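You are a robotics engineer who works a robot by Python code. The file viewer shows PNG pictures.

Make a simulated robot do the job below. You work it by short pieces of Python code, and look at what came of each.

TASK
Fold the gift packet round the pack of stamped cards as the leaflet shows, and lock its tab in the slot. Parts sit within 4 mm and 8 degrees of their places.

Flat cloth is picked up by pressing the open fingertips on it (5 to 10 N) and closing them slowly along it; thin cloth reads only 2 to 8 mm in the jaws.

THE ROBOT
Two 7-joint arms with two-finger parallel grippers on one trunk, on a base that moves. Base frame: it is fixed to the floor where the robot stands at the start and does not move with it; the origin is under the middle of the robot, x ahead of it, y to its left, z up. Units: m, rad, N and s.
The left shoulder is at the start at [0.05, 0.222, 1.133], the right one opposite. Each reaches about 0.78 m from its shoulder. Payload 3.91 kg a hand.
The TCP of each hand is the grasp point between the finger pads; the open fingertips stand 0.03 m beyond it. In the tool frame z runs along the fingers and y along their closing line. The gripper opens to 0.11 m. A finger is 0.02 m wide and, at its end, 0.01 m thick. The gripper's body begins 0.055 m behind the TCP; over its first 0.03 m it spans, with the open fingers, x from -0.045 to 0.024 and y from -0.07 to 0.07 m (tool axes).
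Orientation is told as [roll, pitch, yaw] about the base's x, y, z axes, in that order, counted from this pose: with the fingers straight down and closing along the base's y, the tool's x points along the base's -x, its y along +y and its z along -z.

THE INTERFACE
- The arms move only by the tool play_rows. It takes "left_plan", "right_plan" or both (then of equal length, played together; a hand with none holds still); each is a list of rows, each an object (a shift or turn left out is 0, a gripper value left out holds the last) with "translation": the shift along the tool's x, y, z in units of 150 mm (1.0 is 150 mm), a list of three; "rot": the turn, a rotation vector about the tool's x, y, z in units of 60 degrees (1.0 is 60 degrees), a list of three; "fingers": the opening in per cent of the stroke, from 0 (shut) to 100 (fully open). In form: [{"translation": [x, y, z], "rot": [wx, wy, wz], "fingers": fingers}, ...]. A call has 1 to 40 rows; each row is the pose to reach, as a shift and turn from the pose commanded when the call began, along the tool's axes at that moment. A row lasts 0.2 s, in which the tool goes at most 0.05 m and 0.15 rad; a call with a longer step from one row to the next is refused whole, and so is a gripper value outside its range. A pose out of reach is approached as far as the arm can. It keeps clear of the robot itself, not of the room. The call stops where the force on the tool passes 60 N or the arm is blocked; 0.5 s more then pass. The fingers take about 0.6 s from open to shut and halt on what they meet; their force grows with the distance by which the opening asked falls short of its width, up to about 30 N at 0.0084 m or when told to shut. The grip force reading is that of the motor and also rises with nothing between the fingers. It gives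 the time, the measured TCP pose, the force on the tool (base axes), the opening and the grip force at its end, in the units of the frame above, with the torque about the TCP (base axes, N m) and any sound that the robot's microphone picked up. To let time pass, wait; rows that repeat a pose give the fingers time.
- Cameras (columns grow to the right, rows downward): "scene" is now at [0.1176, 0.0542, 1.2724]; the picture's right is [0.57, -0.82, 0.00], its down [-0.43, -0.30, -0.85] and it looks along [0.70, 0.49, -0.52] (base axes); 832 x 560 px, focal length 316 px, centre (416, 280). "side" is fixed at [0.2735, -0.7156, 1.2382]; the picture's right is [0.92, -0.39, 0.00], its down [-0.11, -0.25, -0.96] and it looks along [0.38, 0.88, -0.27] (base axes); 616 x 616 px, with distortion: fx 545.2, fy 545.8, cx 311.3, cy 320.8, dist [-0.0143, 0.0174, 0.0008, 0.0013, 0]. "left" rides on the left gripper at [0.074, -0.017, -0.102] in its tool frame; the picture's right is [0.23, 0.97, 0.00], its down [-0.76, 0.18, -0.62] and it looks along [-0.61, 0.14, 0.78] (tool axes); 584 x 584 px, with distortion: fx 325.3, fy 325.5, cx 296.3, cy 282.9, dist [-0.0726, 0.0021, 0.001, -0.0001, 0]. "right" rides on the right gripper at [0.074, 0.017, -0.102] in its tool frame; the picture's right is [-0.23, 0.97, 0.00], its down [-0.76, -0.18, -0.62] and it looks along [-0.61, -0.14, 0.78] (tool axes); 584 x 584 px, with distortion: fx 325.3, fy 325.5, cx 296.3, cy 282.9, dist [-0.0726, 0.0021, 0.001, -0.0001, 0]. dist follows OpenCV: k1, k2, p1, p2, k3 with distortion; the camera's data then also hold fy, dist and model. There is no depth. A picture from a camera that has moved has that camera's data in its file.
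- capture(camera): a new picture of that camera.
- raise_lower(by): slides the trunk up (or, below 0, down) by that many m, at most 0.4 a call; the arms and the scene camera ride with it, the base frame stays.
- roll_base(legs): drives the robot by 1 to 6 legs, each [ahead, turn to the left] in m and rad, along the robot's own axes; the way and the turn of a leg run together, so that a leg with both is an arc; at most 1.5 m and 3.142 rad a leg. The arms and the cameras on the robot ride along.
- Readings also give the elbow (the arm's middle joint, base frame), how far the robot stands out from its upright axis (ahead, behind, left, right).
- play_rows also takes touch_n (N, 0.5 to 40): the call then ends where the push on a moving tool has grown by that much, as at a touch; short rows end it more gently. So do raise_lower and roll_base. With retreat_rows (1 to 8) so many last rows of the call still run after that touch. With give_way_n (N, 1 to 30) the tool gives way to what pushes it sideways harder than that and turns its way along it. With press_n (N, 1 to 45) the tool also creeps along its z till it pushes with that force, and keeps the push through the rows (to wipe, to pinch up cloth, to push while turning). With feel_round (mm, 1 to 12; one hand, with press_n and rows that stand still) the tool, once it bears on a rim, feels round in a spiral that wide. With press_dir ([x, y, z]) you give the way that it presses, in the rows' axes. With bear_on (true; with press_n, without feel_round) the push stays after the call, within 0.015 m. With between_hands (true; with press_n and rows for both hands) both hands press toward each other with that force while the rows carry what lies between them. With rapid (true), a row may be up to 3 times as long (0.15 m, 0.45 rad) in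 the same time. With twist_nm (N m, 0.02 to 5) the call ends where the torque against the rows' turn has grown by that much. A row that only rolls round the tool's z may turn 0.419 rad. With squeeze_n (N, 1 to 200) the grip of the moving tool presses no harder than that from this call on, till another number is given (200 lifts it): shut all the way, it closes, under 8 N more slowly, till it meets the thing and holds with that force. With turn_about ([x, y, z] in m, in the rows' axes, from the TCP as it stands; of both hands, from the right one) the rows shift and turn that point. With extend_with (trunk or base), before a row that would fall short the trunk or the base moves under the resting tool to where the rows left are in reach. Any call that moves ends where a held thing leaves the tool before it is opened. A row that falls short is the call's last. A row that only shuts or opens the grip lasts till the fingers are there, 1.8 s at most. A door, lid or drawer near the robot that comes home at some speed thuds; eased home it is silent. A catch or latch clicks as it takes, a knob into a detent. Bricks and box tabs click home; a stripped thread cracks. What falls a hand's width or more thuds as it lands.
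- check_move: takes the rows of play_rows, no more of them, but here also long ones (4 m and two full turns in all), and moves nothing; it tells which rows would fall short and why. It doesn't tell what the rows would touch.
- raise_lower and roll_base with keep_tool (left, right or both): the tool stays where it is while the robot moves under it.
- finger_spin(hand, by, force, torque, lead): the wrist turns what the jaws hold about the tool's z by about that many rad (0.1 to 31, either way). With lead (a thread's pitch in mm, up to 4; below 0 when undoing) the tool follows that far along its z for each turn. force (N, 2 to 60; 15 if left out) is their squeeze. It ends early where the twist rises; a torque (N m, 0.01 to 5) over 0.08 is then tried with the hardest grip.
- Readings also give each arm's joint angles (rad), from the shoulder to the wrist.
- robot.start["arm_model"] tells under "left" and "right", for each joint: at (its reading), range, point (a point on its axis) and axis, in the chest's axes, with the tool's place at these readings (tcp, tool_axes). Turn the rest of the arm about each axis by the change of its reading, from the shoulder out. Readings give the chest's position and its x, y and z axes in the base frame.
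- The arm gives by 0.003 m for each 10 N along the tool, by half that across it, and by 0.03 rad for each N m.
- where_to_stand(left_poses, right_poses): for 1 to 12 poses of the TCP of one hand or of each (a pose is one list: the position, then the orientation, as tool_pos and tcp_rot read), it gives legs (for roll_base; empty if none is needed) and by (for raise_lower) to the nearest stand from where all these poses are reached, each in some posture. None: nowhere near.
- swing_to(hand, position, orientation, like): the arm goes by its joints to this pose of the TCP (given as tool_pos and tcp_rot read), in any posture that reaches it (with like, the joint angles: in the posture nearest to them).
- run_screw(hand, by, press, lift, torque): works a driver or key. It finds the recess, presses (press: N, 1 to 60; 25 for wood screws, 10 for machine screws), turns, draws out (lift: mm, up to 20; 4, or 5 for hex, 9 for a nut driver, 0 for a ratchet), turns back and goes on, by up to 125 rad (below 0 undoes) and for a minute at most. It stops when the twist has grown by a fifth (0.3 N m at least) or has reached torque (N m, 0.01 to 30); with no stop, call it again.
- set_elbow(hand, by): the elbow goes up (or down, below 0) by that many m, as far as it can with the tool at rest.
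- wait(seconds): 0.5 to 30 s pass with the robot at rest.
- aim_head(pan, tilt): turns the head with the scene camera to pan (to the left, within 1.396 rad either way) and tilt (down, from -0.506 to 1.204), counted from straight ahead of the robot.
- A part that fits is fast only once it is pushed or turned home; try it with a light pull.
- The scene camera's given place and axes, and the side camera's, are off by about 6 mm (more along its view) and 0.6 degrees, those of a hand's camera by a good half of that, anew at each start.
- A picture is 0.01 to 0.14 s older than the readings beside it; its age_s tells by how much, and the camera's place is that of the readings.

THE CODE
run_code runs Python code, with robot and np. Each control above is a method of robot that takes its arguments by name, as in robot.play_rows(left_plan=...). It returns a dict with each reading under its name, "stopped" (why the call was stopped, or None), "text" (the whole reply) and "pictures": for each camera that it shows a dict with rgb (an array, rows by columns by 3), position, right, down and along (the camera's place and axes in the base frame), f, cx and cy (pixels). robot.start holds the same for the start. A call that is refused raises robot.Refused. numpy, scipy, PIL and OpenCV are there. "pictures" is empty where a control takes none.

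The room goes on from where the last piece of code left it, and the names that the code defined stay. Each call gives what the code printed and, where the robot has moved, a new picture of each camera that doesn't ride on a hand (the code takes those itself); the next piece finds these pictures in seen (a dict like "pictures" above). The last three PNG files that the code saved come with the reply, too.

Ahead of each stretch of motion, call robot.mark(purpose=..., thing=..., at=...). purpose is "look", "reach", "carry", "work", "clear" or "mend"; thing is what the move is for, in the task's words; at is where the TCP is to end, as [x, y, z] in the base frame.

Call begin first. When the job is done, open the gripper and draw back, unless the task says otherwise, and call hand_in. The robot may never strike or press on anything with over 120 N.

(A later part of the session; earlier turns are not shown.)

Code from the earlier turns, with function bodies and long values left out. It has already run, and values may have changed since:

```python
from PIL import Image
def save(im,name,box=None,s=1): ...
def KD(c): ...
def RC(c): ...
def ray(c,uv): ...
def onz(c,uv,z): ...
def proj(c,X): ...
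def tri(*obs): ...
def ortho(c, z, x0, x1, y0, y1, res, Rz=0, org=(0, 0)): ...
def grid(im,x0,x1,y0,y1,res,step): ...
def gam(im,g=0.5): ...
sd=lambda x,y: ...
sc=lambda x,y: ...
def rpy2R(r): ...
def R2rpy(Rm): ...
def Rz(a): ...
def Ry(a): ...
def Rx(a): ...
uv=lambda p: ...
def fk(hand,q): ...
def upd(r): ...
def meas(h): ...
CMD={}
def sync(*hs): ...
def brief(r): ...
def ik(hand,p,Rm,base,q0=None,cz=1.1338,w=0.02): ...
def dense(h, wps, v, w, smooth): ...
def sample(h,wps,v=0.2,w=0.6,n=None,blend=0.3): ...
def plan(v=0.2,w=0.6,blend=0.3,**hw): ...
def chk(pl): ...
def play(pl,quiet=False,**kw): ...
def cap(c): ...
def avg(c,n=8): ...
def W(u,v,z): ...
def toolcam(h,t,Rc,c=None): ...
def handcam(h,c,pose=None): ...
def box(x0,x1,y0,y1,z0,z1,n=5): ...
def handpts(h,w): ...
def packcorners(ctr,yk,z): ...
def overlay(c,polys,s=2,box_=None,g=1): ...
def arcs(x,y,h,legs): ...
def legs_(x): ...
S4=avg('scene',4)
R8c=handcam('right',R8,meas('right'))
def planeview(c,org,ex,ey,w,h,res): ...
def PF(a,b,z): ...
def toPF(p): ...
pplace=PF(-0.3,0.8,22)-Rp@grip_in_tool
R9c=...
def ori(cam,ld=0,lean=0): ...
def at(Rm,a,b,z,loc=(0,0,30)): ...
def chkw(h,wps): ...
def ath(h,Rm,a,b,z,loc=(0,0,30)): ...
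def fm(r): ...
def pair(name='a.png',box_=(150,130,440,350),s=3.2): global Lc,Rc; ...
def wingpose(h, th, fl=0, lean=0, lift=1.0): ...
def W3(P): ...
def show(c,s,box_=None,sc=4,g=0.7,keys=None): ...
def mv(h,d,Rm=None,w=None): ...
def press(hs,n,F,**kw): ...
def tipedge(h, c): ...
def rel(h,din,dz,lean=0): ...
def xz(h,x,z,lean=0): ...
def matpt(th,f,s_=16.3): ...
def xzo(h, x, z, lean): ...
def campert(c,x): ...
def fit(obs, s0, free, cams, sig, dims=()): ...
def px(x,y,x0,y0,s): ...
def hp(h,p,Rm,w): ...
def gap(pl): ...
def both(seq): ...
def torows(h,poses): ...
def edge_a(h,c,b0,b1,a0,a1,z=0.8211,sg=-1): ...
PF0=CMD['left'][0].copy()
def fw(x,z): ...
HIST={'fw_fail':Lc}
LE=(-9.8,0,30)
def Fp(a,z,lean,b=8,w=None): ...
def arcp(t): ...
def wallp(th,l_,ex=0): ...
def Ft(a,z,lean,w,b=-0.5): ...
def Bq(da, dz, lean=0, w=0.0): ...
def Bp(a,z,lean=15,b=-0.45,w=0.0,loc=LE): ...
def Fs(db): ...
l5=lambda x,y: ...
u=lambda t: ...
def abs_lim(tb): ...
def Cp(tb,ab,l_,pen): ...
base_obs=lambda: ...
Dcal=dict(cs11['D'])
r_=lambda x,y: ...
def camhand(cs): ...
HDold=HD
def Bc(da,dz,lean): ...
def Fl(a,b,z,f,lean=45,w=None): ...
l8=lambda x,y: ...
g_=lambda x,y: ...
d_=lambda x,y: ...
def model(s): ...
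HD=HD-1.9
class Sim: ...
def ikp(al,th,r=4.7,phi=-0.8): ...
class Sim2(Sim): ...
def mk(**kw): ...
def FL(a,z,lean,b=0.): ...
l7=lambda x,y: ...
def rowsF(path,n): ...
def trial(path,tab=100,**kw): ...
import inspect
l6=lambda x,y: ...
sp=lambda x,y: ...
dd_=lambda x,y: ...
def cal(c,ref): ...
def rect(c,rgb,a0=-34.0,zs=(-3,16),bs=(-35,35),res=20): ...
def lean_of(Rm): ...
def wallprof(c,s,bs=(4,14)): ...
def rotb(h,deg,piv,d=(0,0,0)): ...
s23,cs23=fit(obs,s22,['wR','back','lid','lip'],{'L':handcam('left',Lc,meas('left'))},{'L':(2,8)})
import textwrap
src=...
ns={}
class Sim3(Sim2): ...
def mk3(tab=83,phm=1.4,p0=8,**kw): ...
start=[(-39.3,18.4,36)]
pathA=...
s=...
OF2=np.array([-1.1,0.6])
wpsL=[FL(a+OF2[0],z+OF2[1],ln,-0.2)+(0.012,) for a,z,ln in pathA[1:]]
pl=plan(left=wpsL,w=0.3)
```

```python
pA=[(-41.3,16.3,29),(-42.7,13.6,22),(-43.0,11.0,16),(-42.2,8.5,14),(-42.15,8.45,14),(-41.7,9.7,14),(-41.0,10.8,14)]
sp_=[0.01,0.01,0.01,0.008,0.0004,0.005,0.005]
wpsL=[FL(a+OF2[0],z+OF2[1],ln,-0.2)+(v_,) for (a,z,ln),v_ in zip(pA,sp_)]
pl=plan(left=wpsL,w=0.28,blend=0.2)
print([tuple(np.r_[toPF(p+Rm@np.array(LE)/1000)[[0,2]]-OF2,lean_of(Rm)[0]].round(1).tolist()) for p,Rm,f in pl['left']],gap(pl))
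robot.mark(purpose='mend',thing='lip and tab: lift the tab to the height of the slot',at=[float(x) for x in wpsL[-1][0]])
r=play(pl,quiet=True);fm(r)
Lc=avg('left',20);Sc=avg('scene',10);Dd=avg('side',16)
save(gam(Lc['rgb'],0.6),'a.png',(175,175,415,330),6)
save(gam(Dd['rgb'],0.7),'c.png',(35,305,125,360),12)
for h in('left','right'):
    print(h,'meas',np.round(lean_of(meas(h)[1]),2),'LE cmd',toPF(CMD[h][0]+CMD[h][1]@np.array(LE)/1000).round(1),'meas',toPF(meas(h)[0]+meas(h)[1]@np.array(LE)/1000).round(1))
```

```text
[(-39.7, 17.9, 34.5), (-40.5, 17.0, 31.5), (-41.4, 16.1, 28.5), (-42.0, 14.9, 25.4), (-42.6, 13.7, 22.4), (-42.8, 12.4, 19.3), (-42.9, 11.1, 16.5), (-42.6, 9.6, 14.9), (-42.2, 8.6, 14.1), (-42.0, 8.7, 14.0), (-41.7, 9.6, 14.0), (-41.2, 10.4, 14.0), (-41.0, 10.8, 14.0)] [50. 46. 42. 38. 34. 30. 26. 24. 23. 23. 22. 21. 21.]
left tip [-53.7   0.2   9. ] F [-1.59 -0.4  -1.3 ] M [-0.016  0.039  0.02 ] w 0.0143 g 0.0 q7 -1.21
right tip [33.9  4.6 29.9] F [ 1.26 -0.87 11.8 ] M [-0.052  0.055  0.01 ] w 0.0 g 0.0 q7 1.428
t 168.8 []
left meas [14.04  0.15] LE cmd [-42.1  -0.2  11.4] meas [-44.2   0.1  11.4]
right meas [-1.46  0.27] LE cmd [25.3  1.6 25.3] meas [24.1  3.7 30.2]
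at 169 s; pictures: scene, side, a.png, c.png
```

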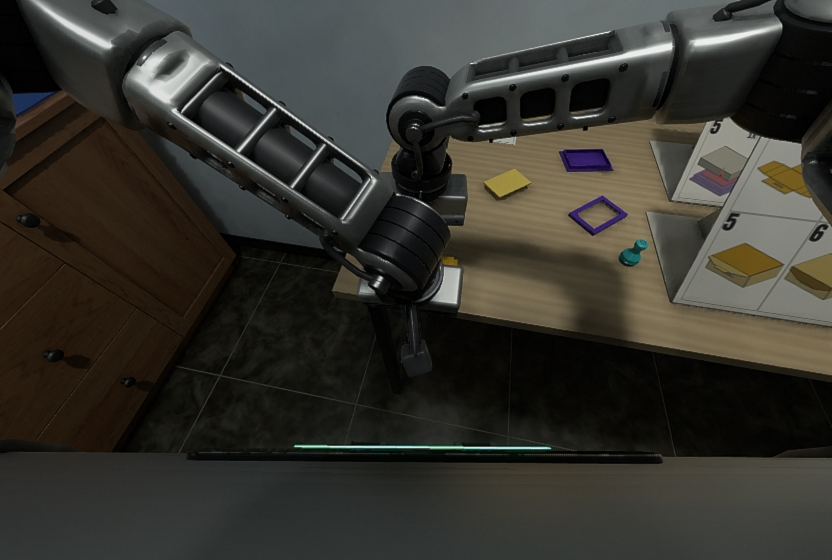

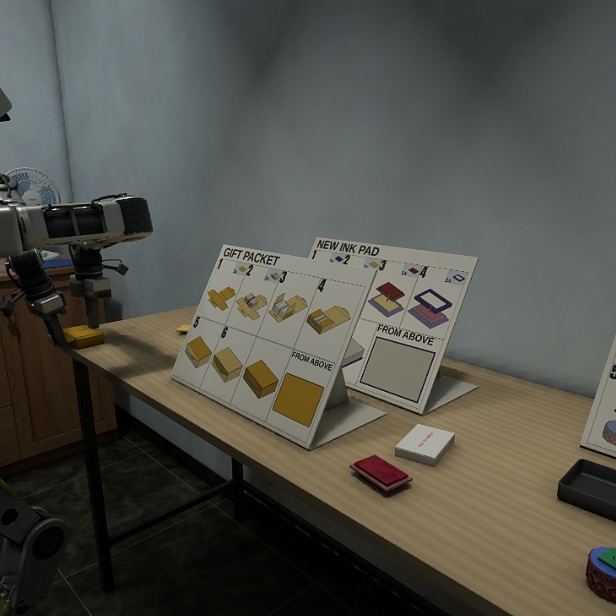

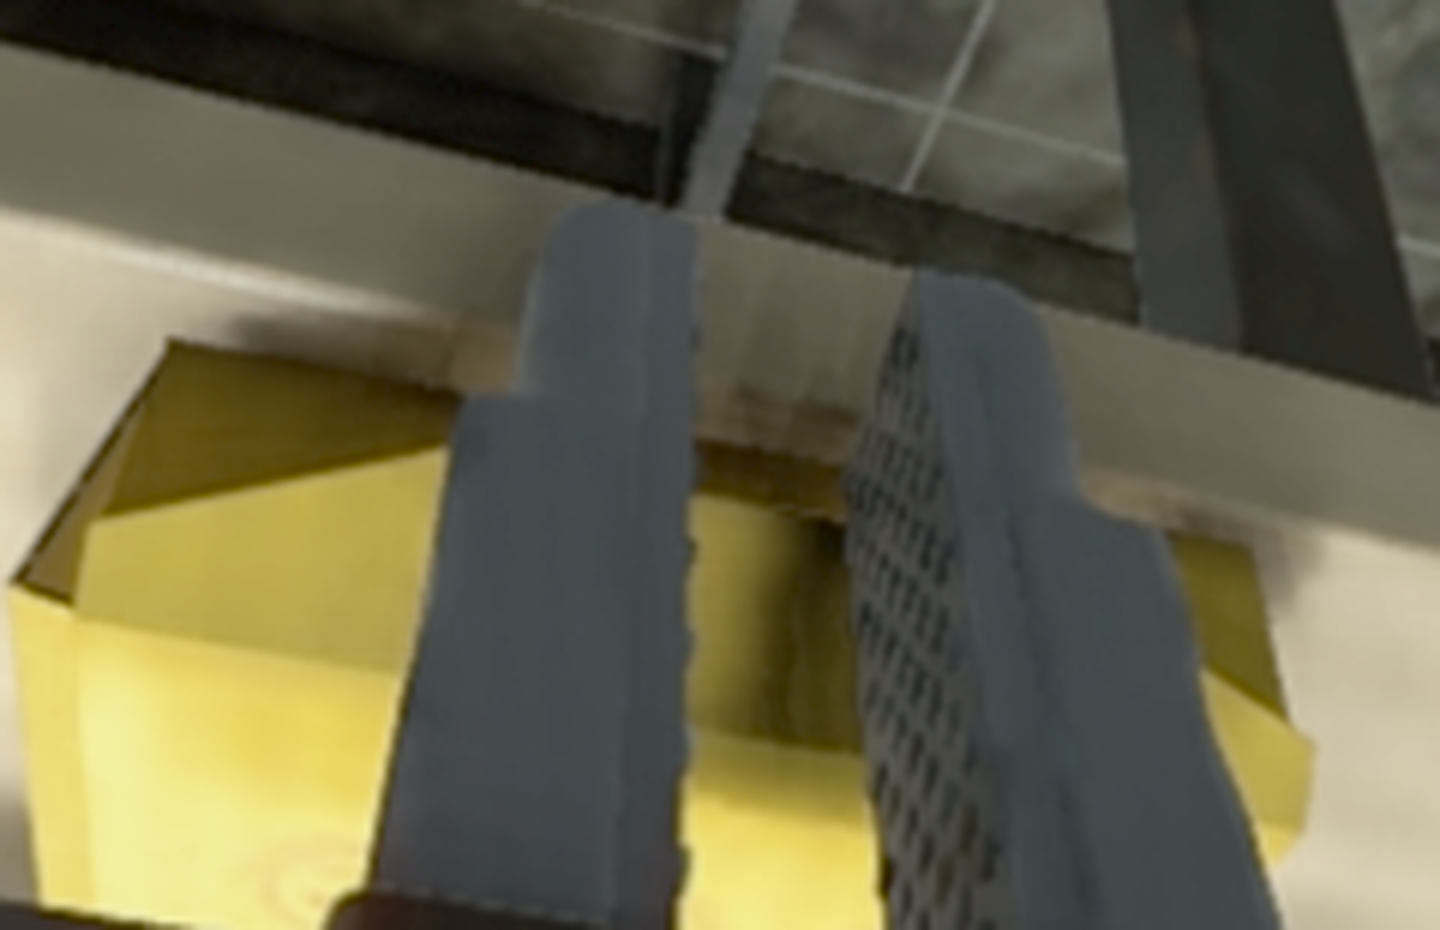

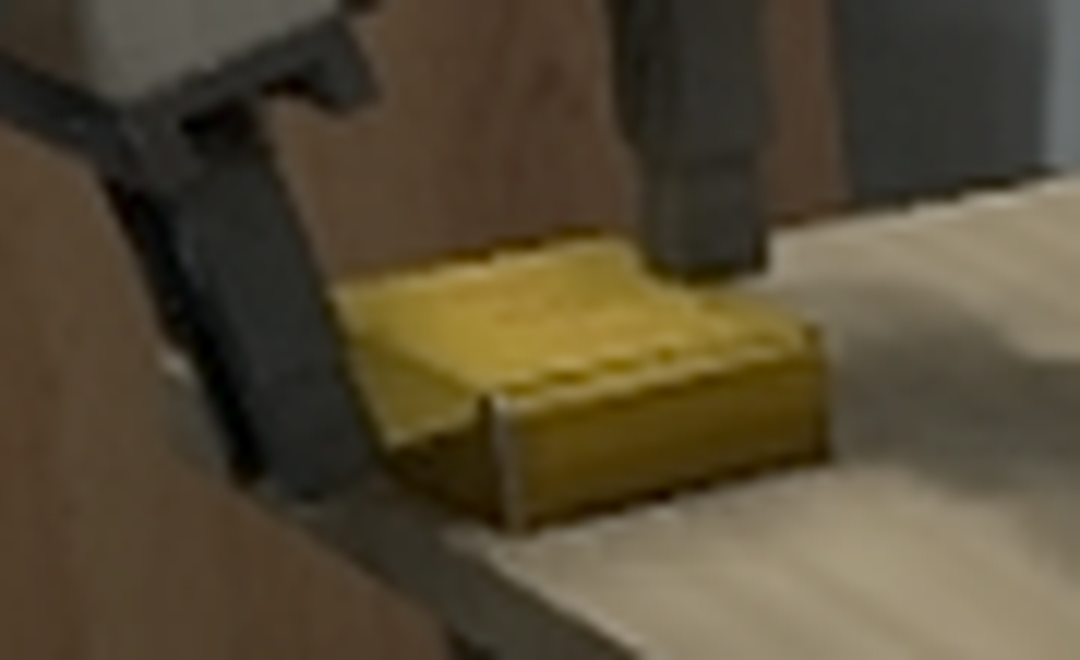

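```python
Rc=avg('right',10)
obs=[('L','front',0,l6(168,340)),('L','front',3,l6(1249,547)),('L','wR',1,l6(10,580)),('L','lip',1,l6(89,521)),('L','lip',0,l6(74,616)),('L','lip',4,l6(1315,745)),('L','lip',5,l6(1305,832))]
for bk in(90.5,92):
    s_=dict(s23);s_['back']=bk
    s24,cs24=fit(obs,s_,['lid','lip'],{'L':handcam('left',Lc)},{'L':(1.5,6)})
    camhand(cs24);P=model(s24)
    for k in('lid','lip'): print(k,P[k][:3].round(1).tolist())
Image.fromarray(show(cs24['L'],s24,(175,175,415,330),6,0.5,keys=['front','slot','lip','lid','wR'])).save('a.png')
Image.fromarray(show(cal(Dd,Dcal),s24,(35,305,125,360),12,0.7,keys=['front','lip','lid','back'])).save('b.png')
save(gam(Rc['rgb'],0.6),'c.png',(180,180,440,340),5)
```

```text
{'wL': 95, 'wR': np.float64(77.7), 'fL': 85, 'fR': 98, 'front': 88, 'a': np.float64(0.5), 'b': np.float64(-0.1), 'rot': np.float64(0.1), 'pa': np.float64(1.8), 'pb': np.float64(-3.2), 'prot': np.float64(0.2), 'pz': np.float64(22.4), 'back': 90.5, 'lid': np.float64(88.1), 'lip': np.float64(56.4), 'tab': 100} {} rms px 0.39 {'L': array([ 0.7, -0.5, -0.3,  1.8,  3.9, -2. ])}
left cmd [-42.1  -0.2  11.4] meas [-44.2   0.1  11.4] cam [-41.9  -0.8  10.8]
lid [[34.1, -47.5, 29.6], [-34.9, -47.6, 31.3], [-35.1, 47.3, 31.3]]
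lip [[-34.9, -47.6, 31.3], [-38.7, -47.6, 26.0], [-45.2, -23.7, 16.7]]
{'wL': 95, 'wR': np.float64(77.7), 'fL': 85, 'fR': 98, 'front': 88, 'a': np.float64(0.5), 'b': np.float64(-0.1), 'rot': np.float64(0.1), 'pa': np.float64(1.8), 'pb': np.float64(-3.2), 'prot': np.float64(0.2), 'pz': np.float64(22.4), 'back': 92, 'lid': np.float64(86.1), 'lip': np.float64(59.7), 'tab': 100} {} rms px 0.41 {'L': array([ 0.2, -0.7, -0.2,  2.3,  2.4, -1.8])}
left cmd [-42.1  -0.2  11.4] meas [-44.2   0.1  11.4] cam [-42.3  -0.8  11.1]
lid [[33.3, -47.5, 29.6], [-35.7, -47.6, 31.8], [-35.8, 47.3, 31.8]]
lip [[-35.7, -47.6, 31.8], [-39.1, -47.6, 26.3], [-45.2, -23.7, 16.7]]
at 169 s; pictures: a.png, b.png, c.png
```

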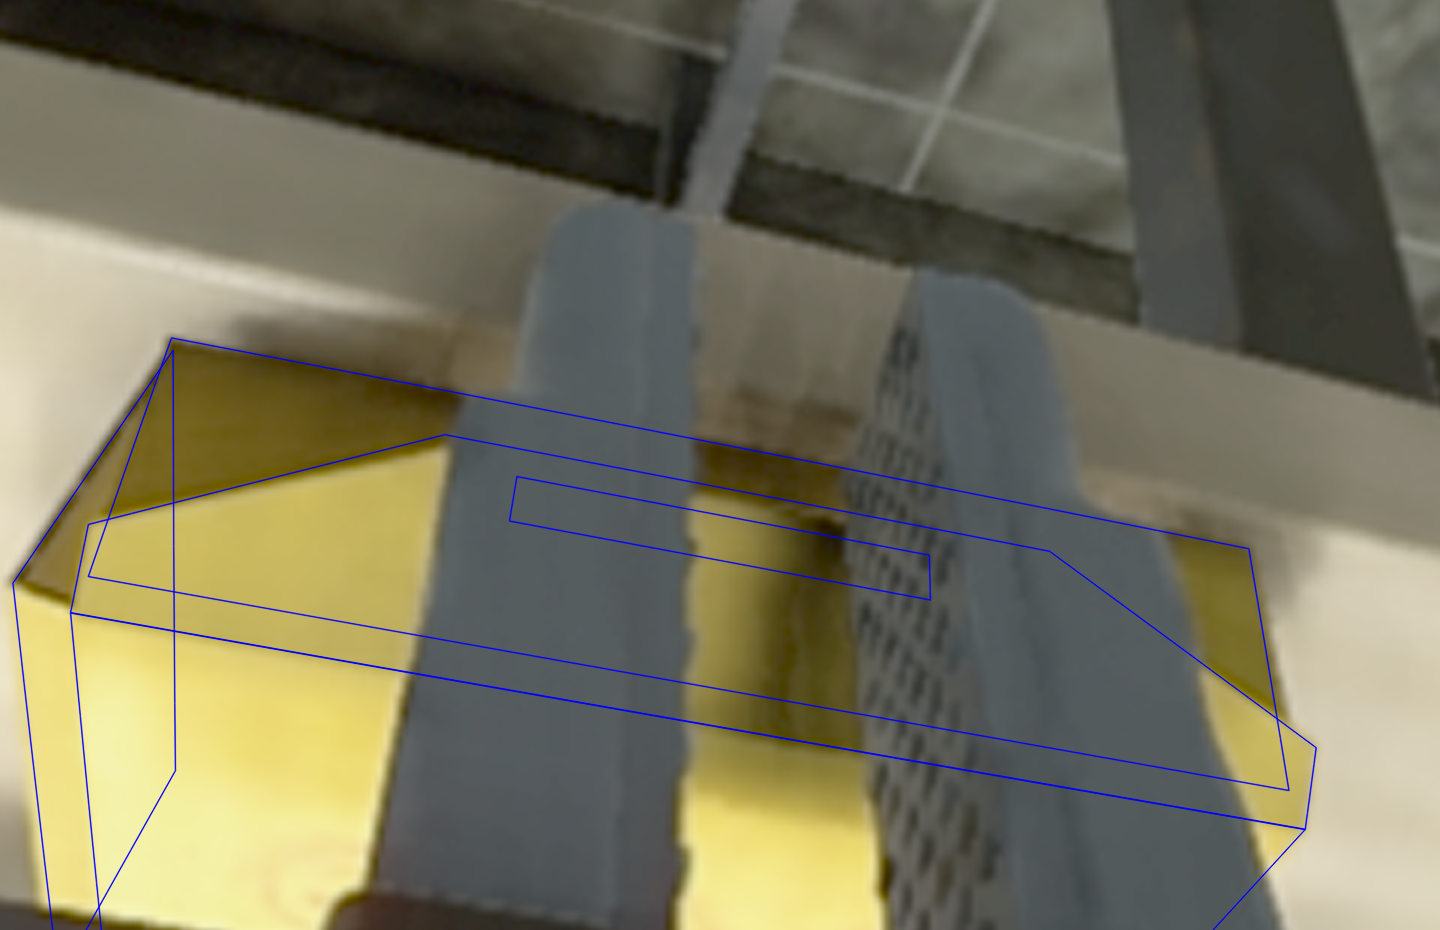

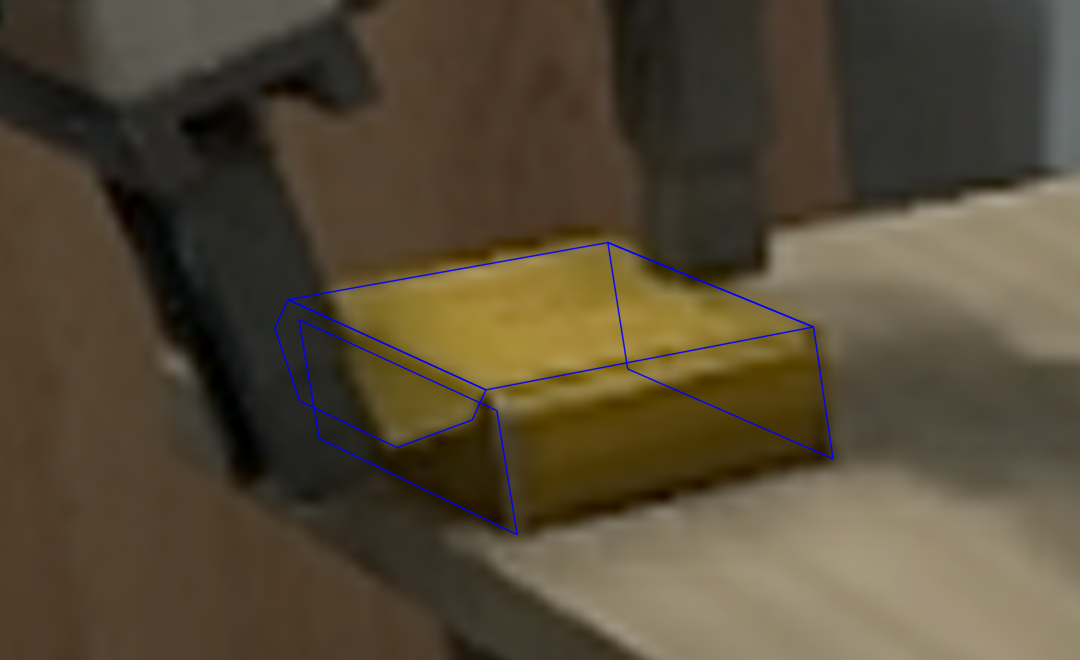

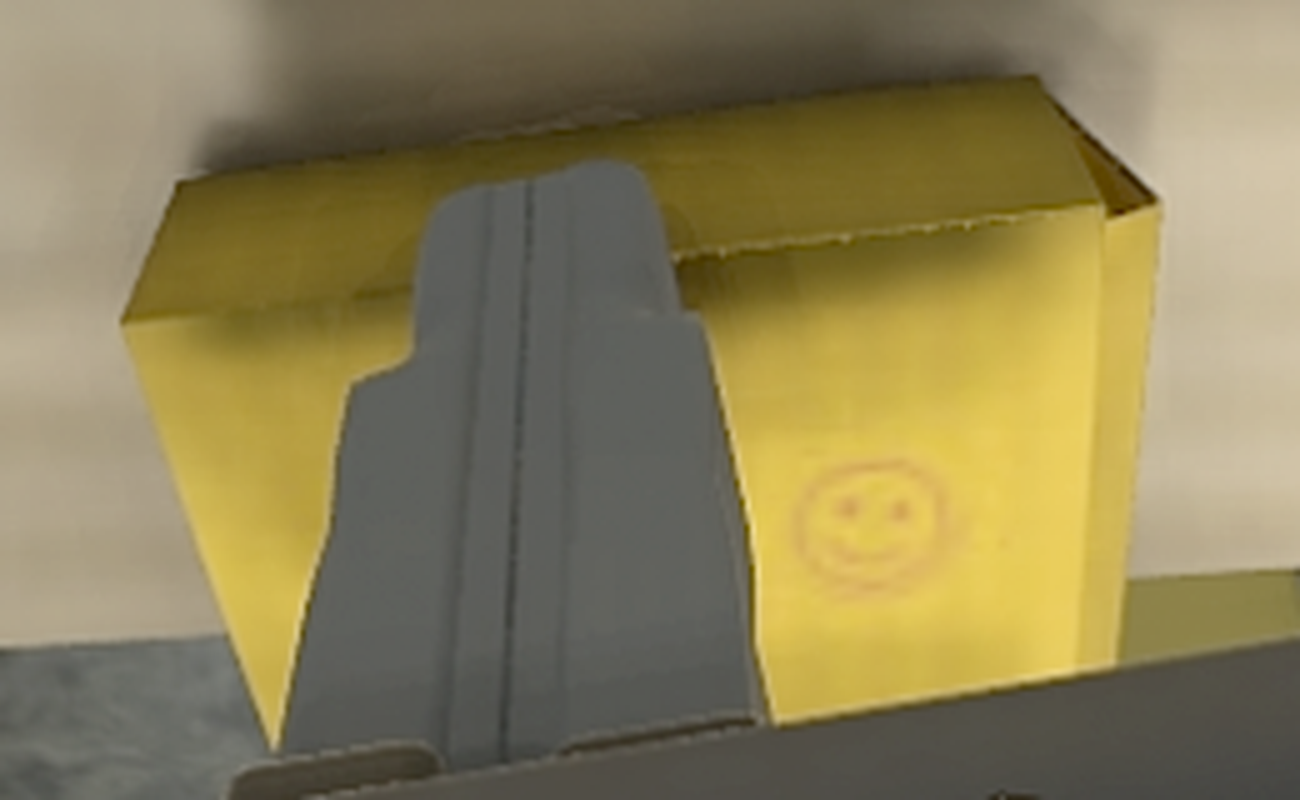

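```python
pB=[(-40.4,10.5,14),(-38.6,9.7,13.5),(-36.9,9.0,13)]
wpsL=[FL(a,z,ln,-0.2)+(0.006,) for a,z,ln in pB]
pl=plan(left=wpsL,w=0.28,blend=0.2);print(gap(pl))
robot.mark(purpose='work',thing='tab into the slot',at=[float(x) for x in wpsL[-1][0]])
r=play(pl,quiet=True);fm(r)
Lc=avg('left',20);Dd=avg('side',16)
save(gam(Lc['rgb'],0.6),'a.png',(175,175,415,330),6)
save(gam(Dd['rgb'],0.7),'c.png',(35,305,125,360),12)
for h in('left','right'):
    print(h,'meas',np.round(lean_of(meas(h)[1]),2),'LE cmd',toPF(CMD[h][0]+CMD[h][1]@np.array(LE)/1000).round(1),'meas',toPF(meas(h)[0]+meas(h)[1]@np.array(LE)/1000).round(1))
```

```text
[20. 20. 19. 18. 16. 15. 15.]
left tip [-48.4  -0.5   6.6] F [-3.31  0.67  0.  ] M [-0.006  0.035  0.04 ] w 0.0143 g 0.0 q7 -1.258
right tip [34.1  4.6 29.9] F [ 2.03  0.65 11.5 ] M [0.013 0.005 0.01 ] w 0.0 g 0.0 q7 1.428
t 170.5 []
left meas [12.89 -0.08] LE cmd [-36.9  -0.2   9. ] meas [-38.9  -0.5   8.7]
right meas [-1.41  0.27] LE cmd [25.3  1.6 25.3] meas [24.4  3.7 30.1]
at 171 s; pictures: scene, side, a.png, c.png
```

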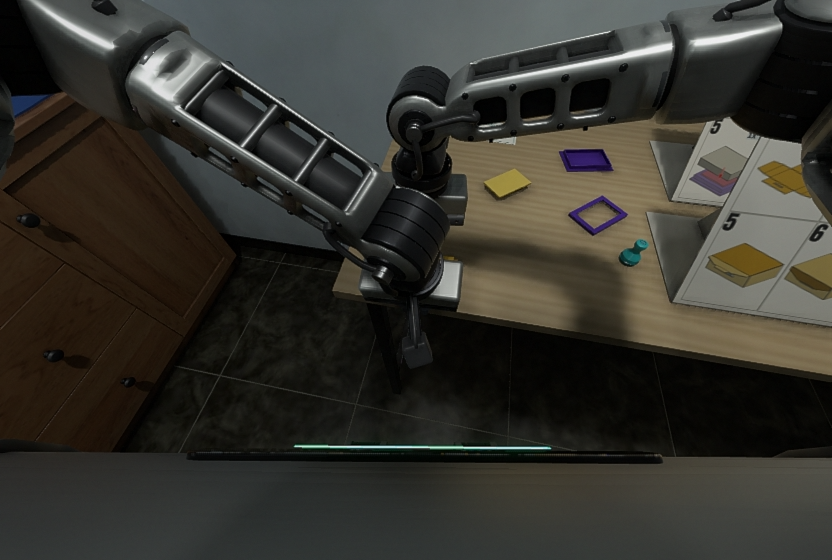

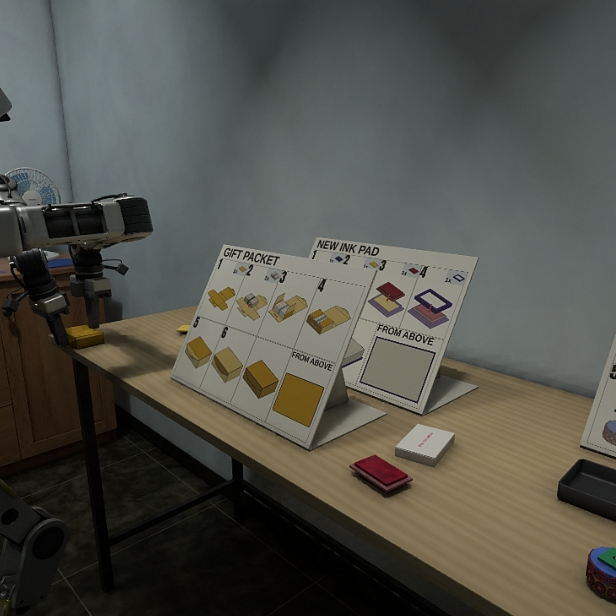

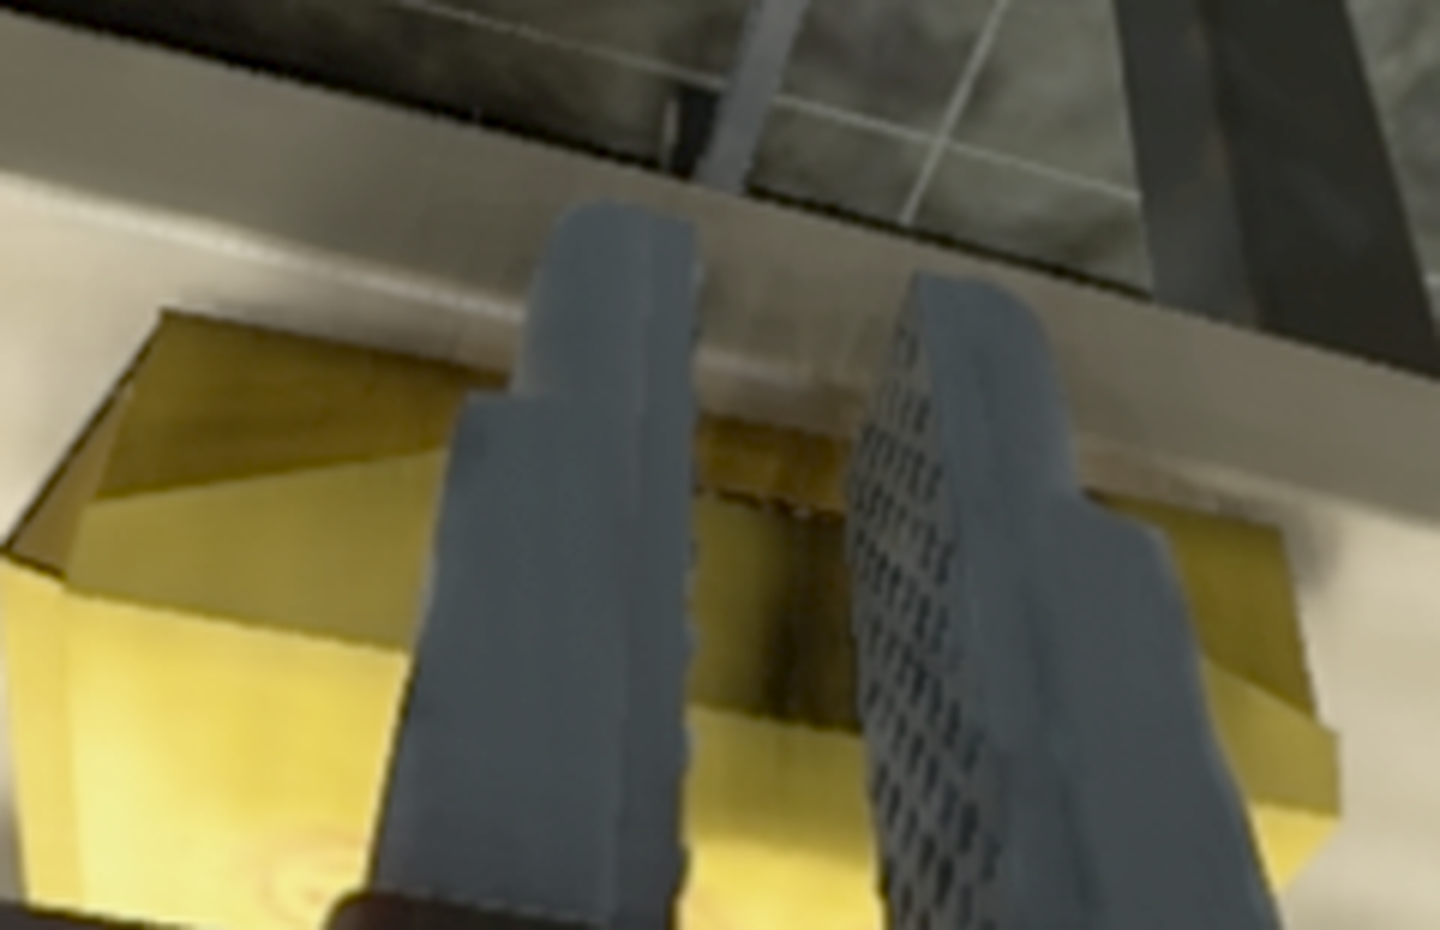

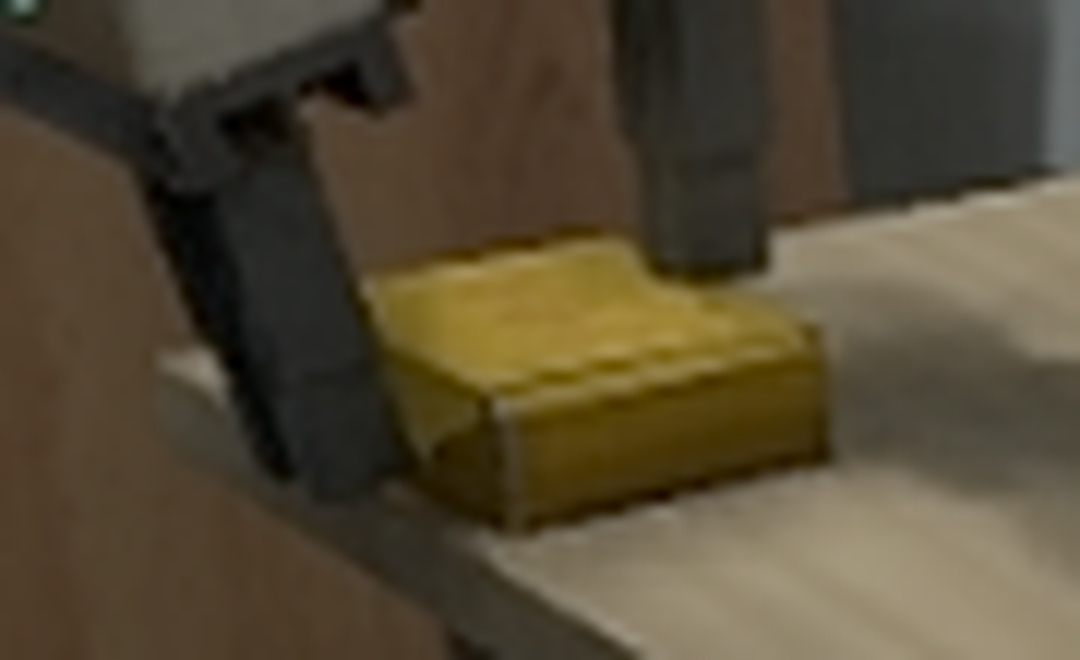

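```python
obs=[('L','front',0,l6(163,310)),('L','front',3,l6(1281,528)),('L','wR',1,l6(0,551)),('L','lip',1,l6(86,501)),('L','lip',0,l6(66,586)),('L','lip',4,l6(1337,733)),('L','lip',5,l6(1340,817))]
s_=dict(s24);s_['back']=91
s25,cs25=fit(obs,s_,['lid','lip'],{'L':handcam('left',Lc)},{'L':(1.5,6)})
camhand(cs25);P=model(s25)
for k in('lid','lip'): print(k,P[k][:3].round(1).tolist())
pC=[(-35.2,8.1,12.3),(-33.7,7.3,11.6),(-32.6,6.9,11)]
wpsL=[FL(a,z,ln,-0.2)+(0.005,) for a,z,ln in pC]
pl=plan(left=wpsL,w=0.28,blend=0.2);print(gap(pl))
robot.mark(purpose='work',thing='lock the tab in the slot',at=[float(x) for x in wpsL[-1][0]])
r=play(pl,quiet=True);fm(r)
Lc=avg('left',20);Dd=avg('side',16)
save(gam(Lc['rgb'],0.6),'a.png',(165,175,415,330),6)
save(gam(Dd['rgb'],0.7),'c.png',(35,305,125,360),12)
for h in('left','right'):
    print(h,'meas',np.round(lean_of(meas(h)[1]),2),'LE cmd',toPF(CMD[h][0]+CMD[h][1]@np.array(LE)/1000).round(1),'meas',toPF(meas(h)[0]+meas(h)[1]@np.array(LE)/1000).round(1))
print(r['text'])
```

```text
{'wL': 95, 'wR': np.float64(77.7), 'fL': 85, 'fR': 98, 'front': 88, 'a': np.float64(0.5), 'b': np.float64(-0.1), 'rot': np.float64(0.1), 'pa': np.float64(1.8), 'pb': np.float64(-3.2), 'prot': np.float64(0.2), 'pz': np.float64(22.4), 'back': 91, 'lid': np.float64(87.4), 'lip': np.float64(76.4), 'tab': 100} {} rms px 0.41 {'L': array([ 0.3, -0.7,  0.1,  0.7,  0. , -1.1])}
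left cmd [-36.9  -0.2   9. ] meas [-38.9  -0.5   8.7] cam [-36.9  -1.    9.1]
lid [[33.8, -47.5, 29.6], [-35.2, -47.6, 31.6], [-35.3, 47.3, 31.6]]
lip [[-35.2, -47.6, 31.6], [-36.9, -47.6, 25.3], [-39.9, -23.7, 14.4]]
[14. 13. 12. 10.  9.  8.  7.]
left tip [-44.7   0.2   3.8] F [-4.33 -1.17 -0.7 ] M [-0.005  0.089  0.05 ] w 0.0143 g 0.0 q7 -1.318
right tip [35.1  4.7 29.8] F [ 3.27 -0.   11.3 ] M [-0.007 -0.041 -0.02 ] w 0.0 g 0.1 q7 1.428
t 172.0 ['heard: click']
left meas [10.83  0.26] LE cmd [-32.6  -0.2   6.9] meas [-35.1   0.1   5.7]
right meas [-1.07  0.36] LE cmd [25.3  1.6 25.3] meas [25.3  3.8 30. ]
clock: 172.0
left_tool_pos: [0.2094, 0.6985, 0.8533]
left_tcp_rot: [0.005, -0.189, 0.407]
left_contact_force: [-3.5, -2.8, -0.7]
left_moment: [-0.04, 0.08, 0.05]
left_gripper_width: 0.0143
left_gripper_force: 0.0
left_joint angles: [1.747, 0.18, -2.079, 2.075, -1.854, 1.115, -1.318]
left_elbow: [0.096, 0.9207, 1.1785]
right_tool_pos: [0.2865, 0.7369, 0.8798]
right_tcp_rot: [-0.008, -0.018, -2.639]
right_contact_force: [3.0, 1.3, 11.3]
right_moment: [0.01, -0.04, -0.02]
right_gripper_width: 0.0
right_gripper_force: 0.1
right_joint angles: [1.606, 0.232, -1.834, 1.628, -1.529, 1.311, 1.428]
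right_elbow: [0.3744, 0.4721, 1.1408]
left joints allow a turn about the tool's z of: [1.745, -4.887]
trunk travel left (down, up): [-0.379, 0.103]
robot x, y, heading: [-0.0636, 0.5223, 0.549]
stands out: [0.512, 0.293, 0.327, 0.332]
chest position: [-0.0636, 0.5248, 1.136]
chest axes: [[0.8536, 0.5209, 0.0007], [-0.5209, 0.8536, 0.0], [-0.0006, -0.0004, 1.0]]
head pan, tilt: [0.0, 1.0]
heard: click
at 172 s; pictures: scene, side, a.png, c.png
```

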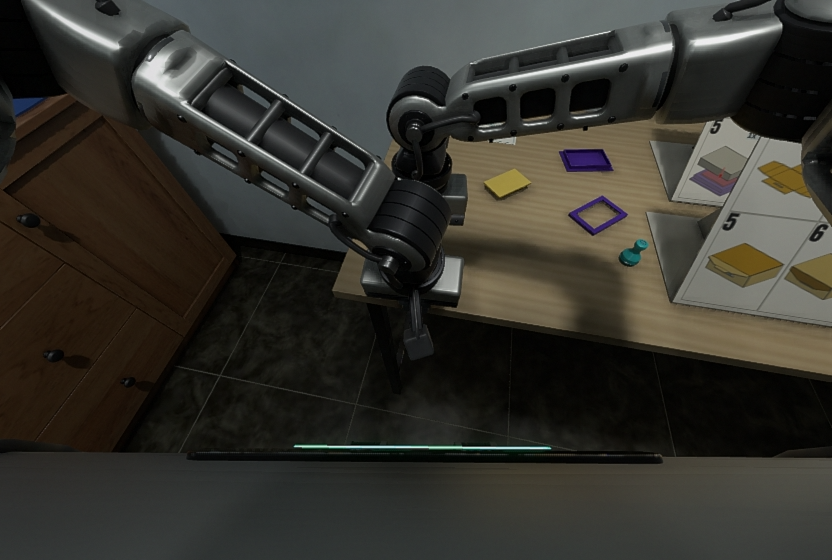

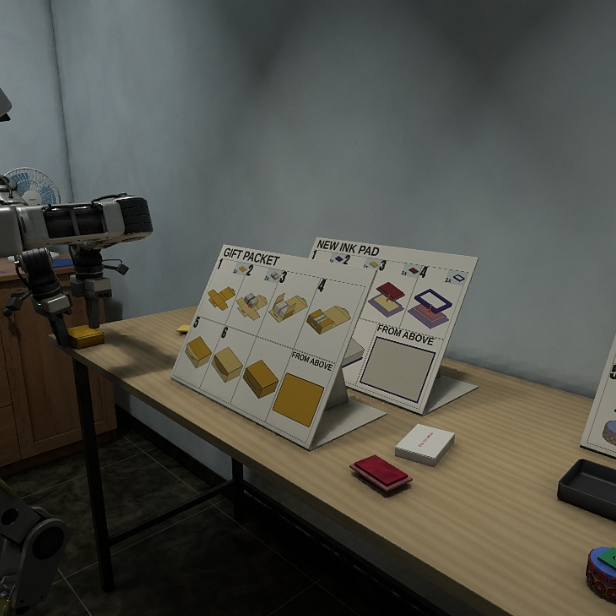

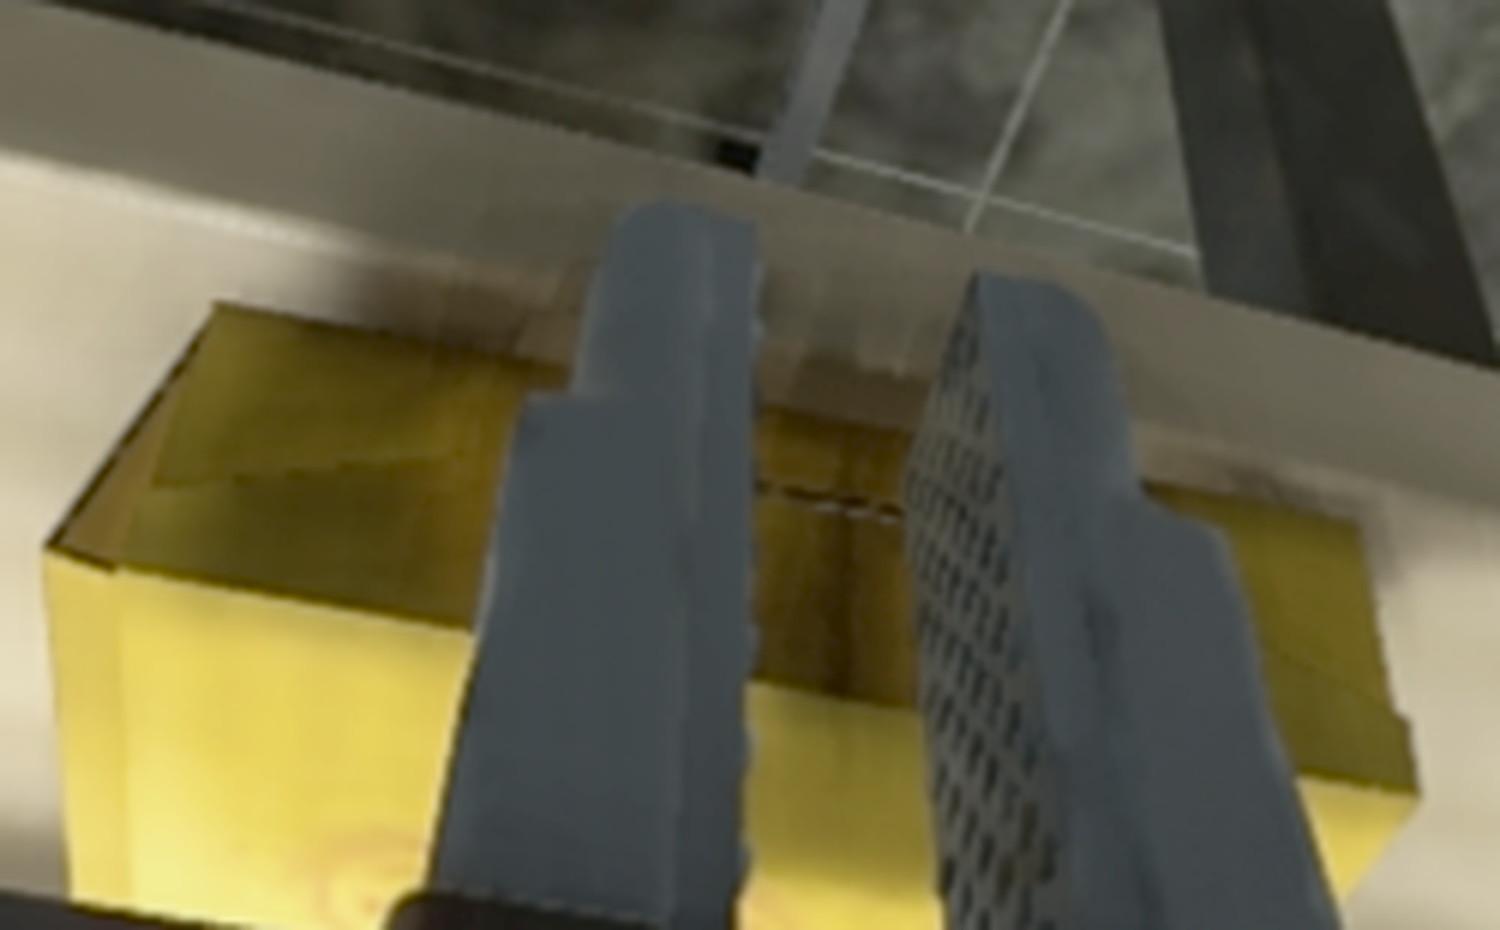

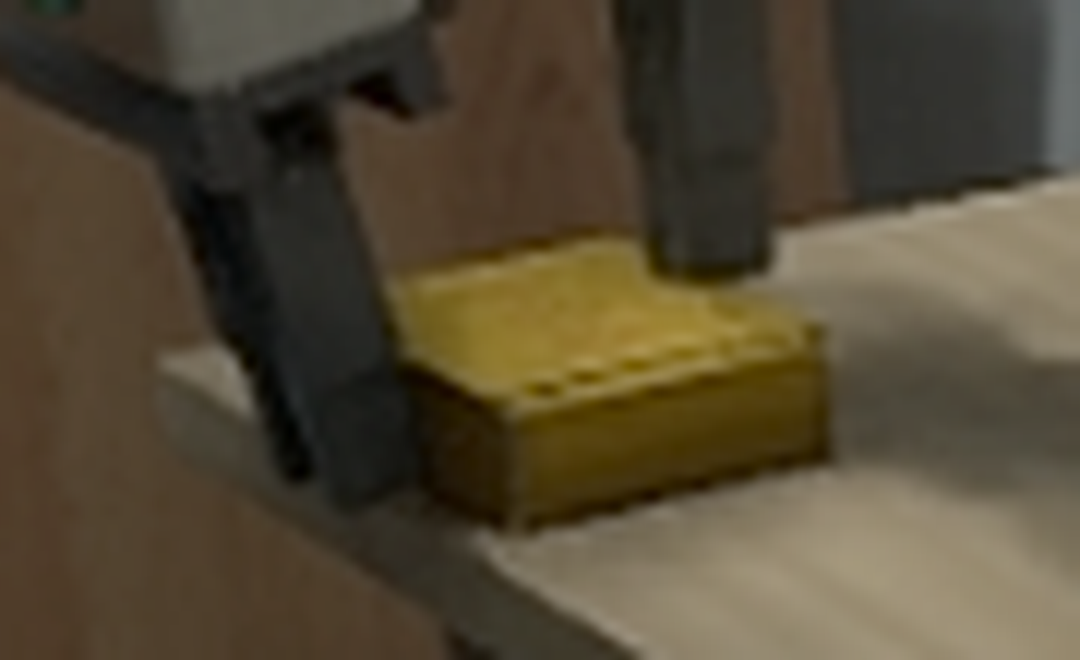

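```python
print('HDold',HDold,'HIST',HIST if len(str(HIST))<1500 else str(HIST)[:1500]);print('pplace',pplace)
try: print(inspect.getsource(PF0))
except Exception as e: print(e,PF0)
r7=lambda x,y:px(x,y,70,0,7)
flat={'wL':0,'wR':0,'fL':0,'fR':0,'front':0,'back':0,'lid':0,'lip':0,'tab':0,'a':55,'b':0,'rot':8}
obs=[('R','base',3,r7(570,1238)),('R','base',0,r7(1015,1126)),('R','base',1,r7(918,755)),('R','base',2,r7(452,890)),('R','front',2,r7(618,1371)),('R','front',1,r7(1058,1262)),('R','lip',1,r7(738,117)),('R','lip',4,r7(249,287)),('R','fL',1,r7(298,1268)),('R','fL',2,r7(203,1013))]
sO,csO=fit(obs,flat,['a','b','rot'],{'R':R8c},{'R':(0.5,1.5)})
Image.fromarray(show(S4,sO,(300,190,540,350),6,0.8)).save('a.png')
Image.fromarray(show(R9c,sO,(100,0,500,330),3,0.8)).save('b.png')
print(PF(sO['a'],sO['b'],0),HD+sO['rot'])
```

```text
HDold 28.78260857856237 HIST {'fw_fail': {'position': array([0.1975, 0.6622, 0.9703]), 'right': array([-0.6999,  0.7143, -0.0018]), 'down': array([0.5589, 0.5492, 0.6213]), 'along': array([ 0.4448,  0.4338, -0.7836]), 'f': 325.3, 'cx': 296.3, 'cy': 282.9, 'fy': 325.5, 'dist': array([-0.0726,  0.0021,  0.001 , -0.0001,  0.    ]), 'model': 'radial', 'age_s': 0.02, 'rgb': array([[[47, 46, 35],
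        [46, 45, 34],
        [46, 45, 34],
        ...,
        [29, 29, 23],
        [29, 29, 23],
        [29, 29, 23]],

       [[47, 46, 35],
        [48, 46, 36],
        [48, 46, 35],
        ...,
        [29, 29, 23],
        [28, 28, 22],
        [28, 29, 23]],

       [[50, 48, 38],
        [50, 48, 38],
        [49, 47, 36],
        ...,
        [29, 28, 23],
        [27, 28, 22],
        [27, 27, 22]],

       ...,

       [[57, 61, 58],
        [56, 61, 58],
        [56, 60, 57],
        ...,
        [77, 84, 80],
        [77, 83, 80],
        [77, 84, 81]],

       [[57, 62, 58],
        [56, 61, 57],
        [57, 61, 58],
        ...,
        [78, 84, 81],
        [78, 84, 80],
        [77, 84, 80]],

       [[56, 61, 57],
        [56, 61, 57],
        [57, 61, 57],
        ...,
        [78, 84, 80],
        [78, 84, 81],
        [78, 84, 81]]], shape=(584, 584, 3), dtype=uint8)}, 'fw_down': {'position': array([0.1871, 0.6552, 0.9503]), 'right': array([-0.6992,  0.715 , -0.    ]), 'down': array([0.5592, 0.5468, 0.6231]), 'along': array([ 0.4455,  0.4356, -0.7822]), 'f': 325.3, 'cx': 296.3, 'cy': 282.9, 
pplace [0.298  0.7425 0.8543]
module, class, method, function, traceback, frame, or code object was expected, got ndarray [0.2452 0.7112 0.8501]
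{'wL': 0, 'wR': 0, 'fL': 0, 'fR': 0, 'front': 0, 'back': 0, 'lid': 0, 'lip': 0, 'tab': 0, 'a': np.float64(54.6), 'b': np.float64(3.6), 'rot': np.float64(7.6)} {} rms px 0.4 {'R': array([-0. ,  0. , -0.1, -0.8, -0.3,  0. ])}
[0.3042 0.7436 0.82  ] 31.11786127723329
at 172 s; pictures: a.png, b.png
```

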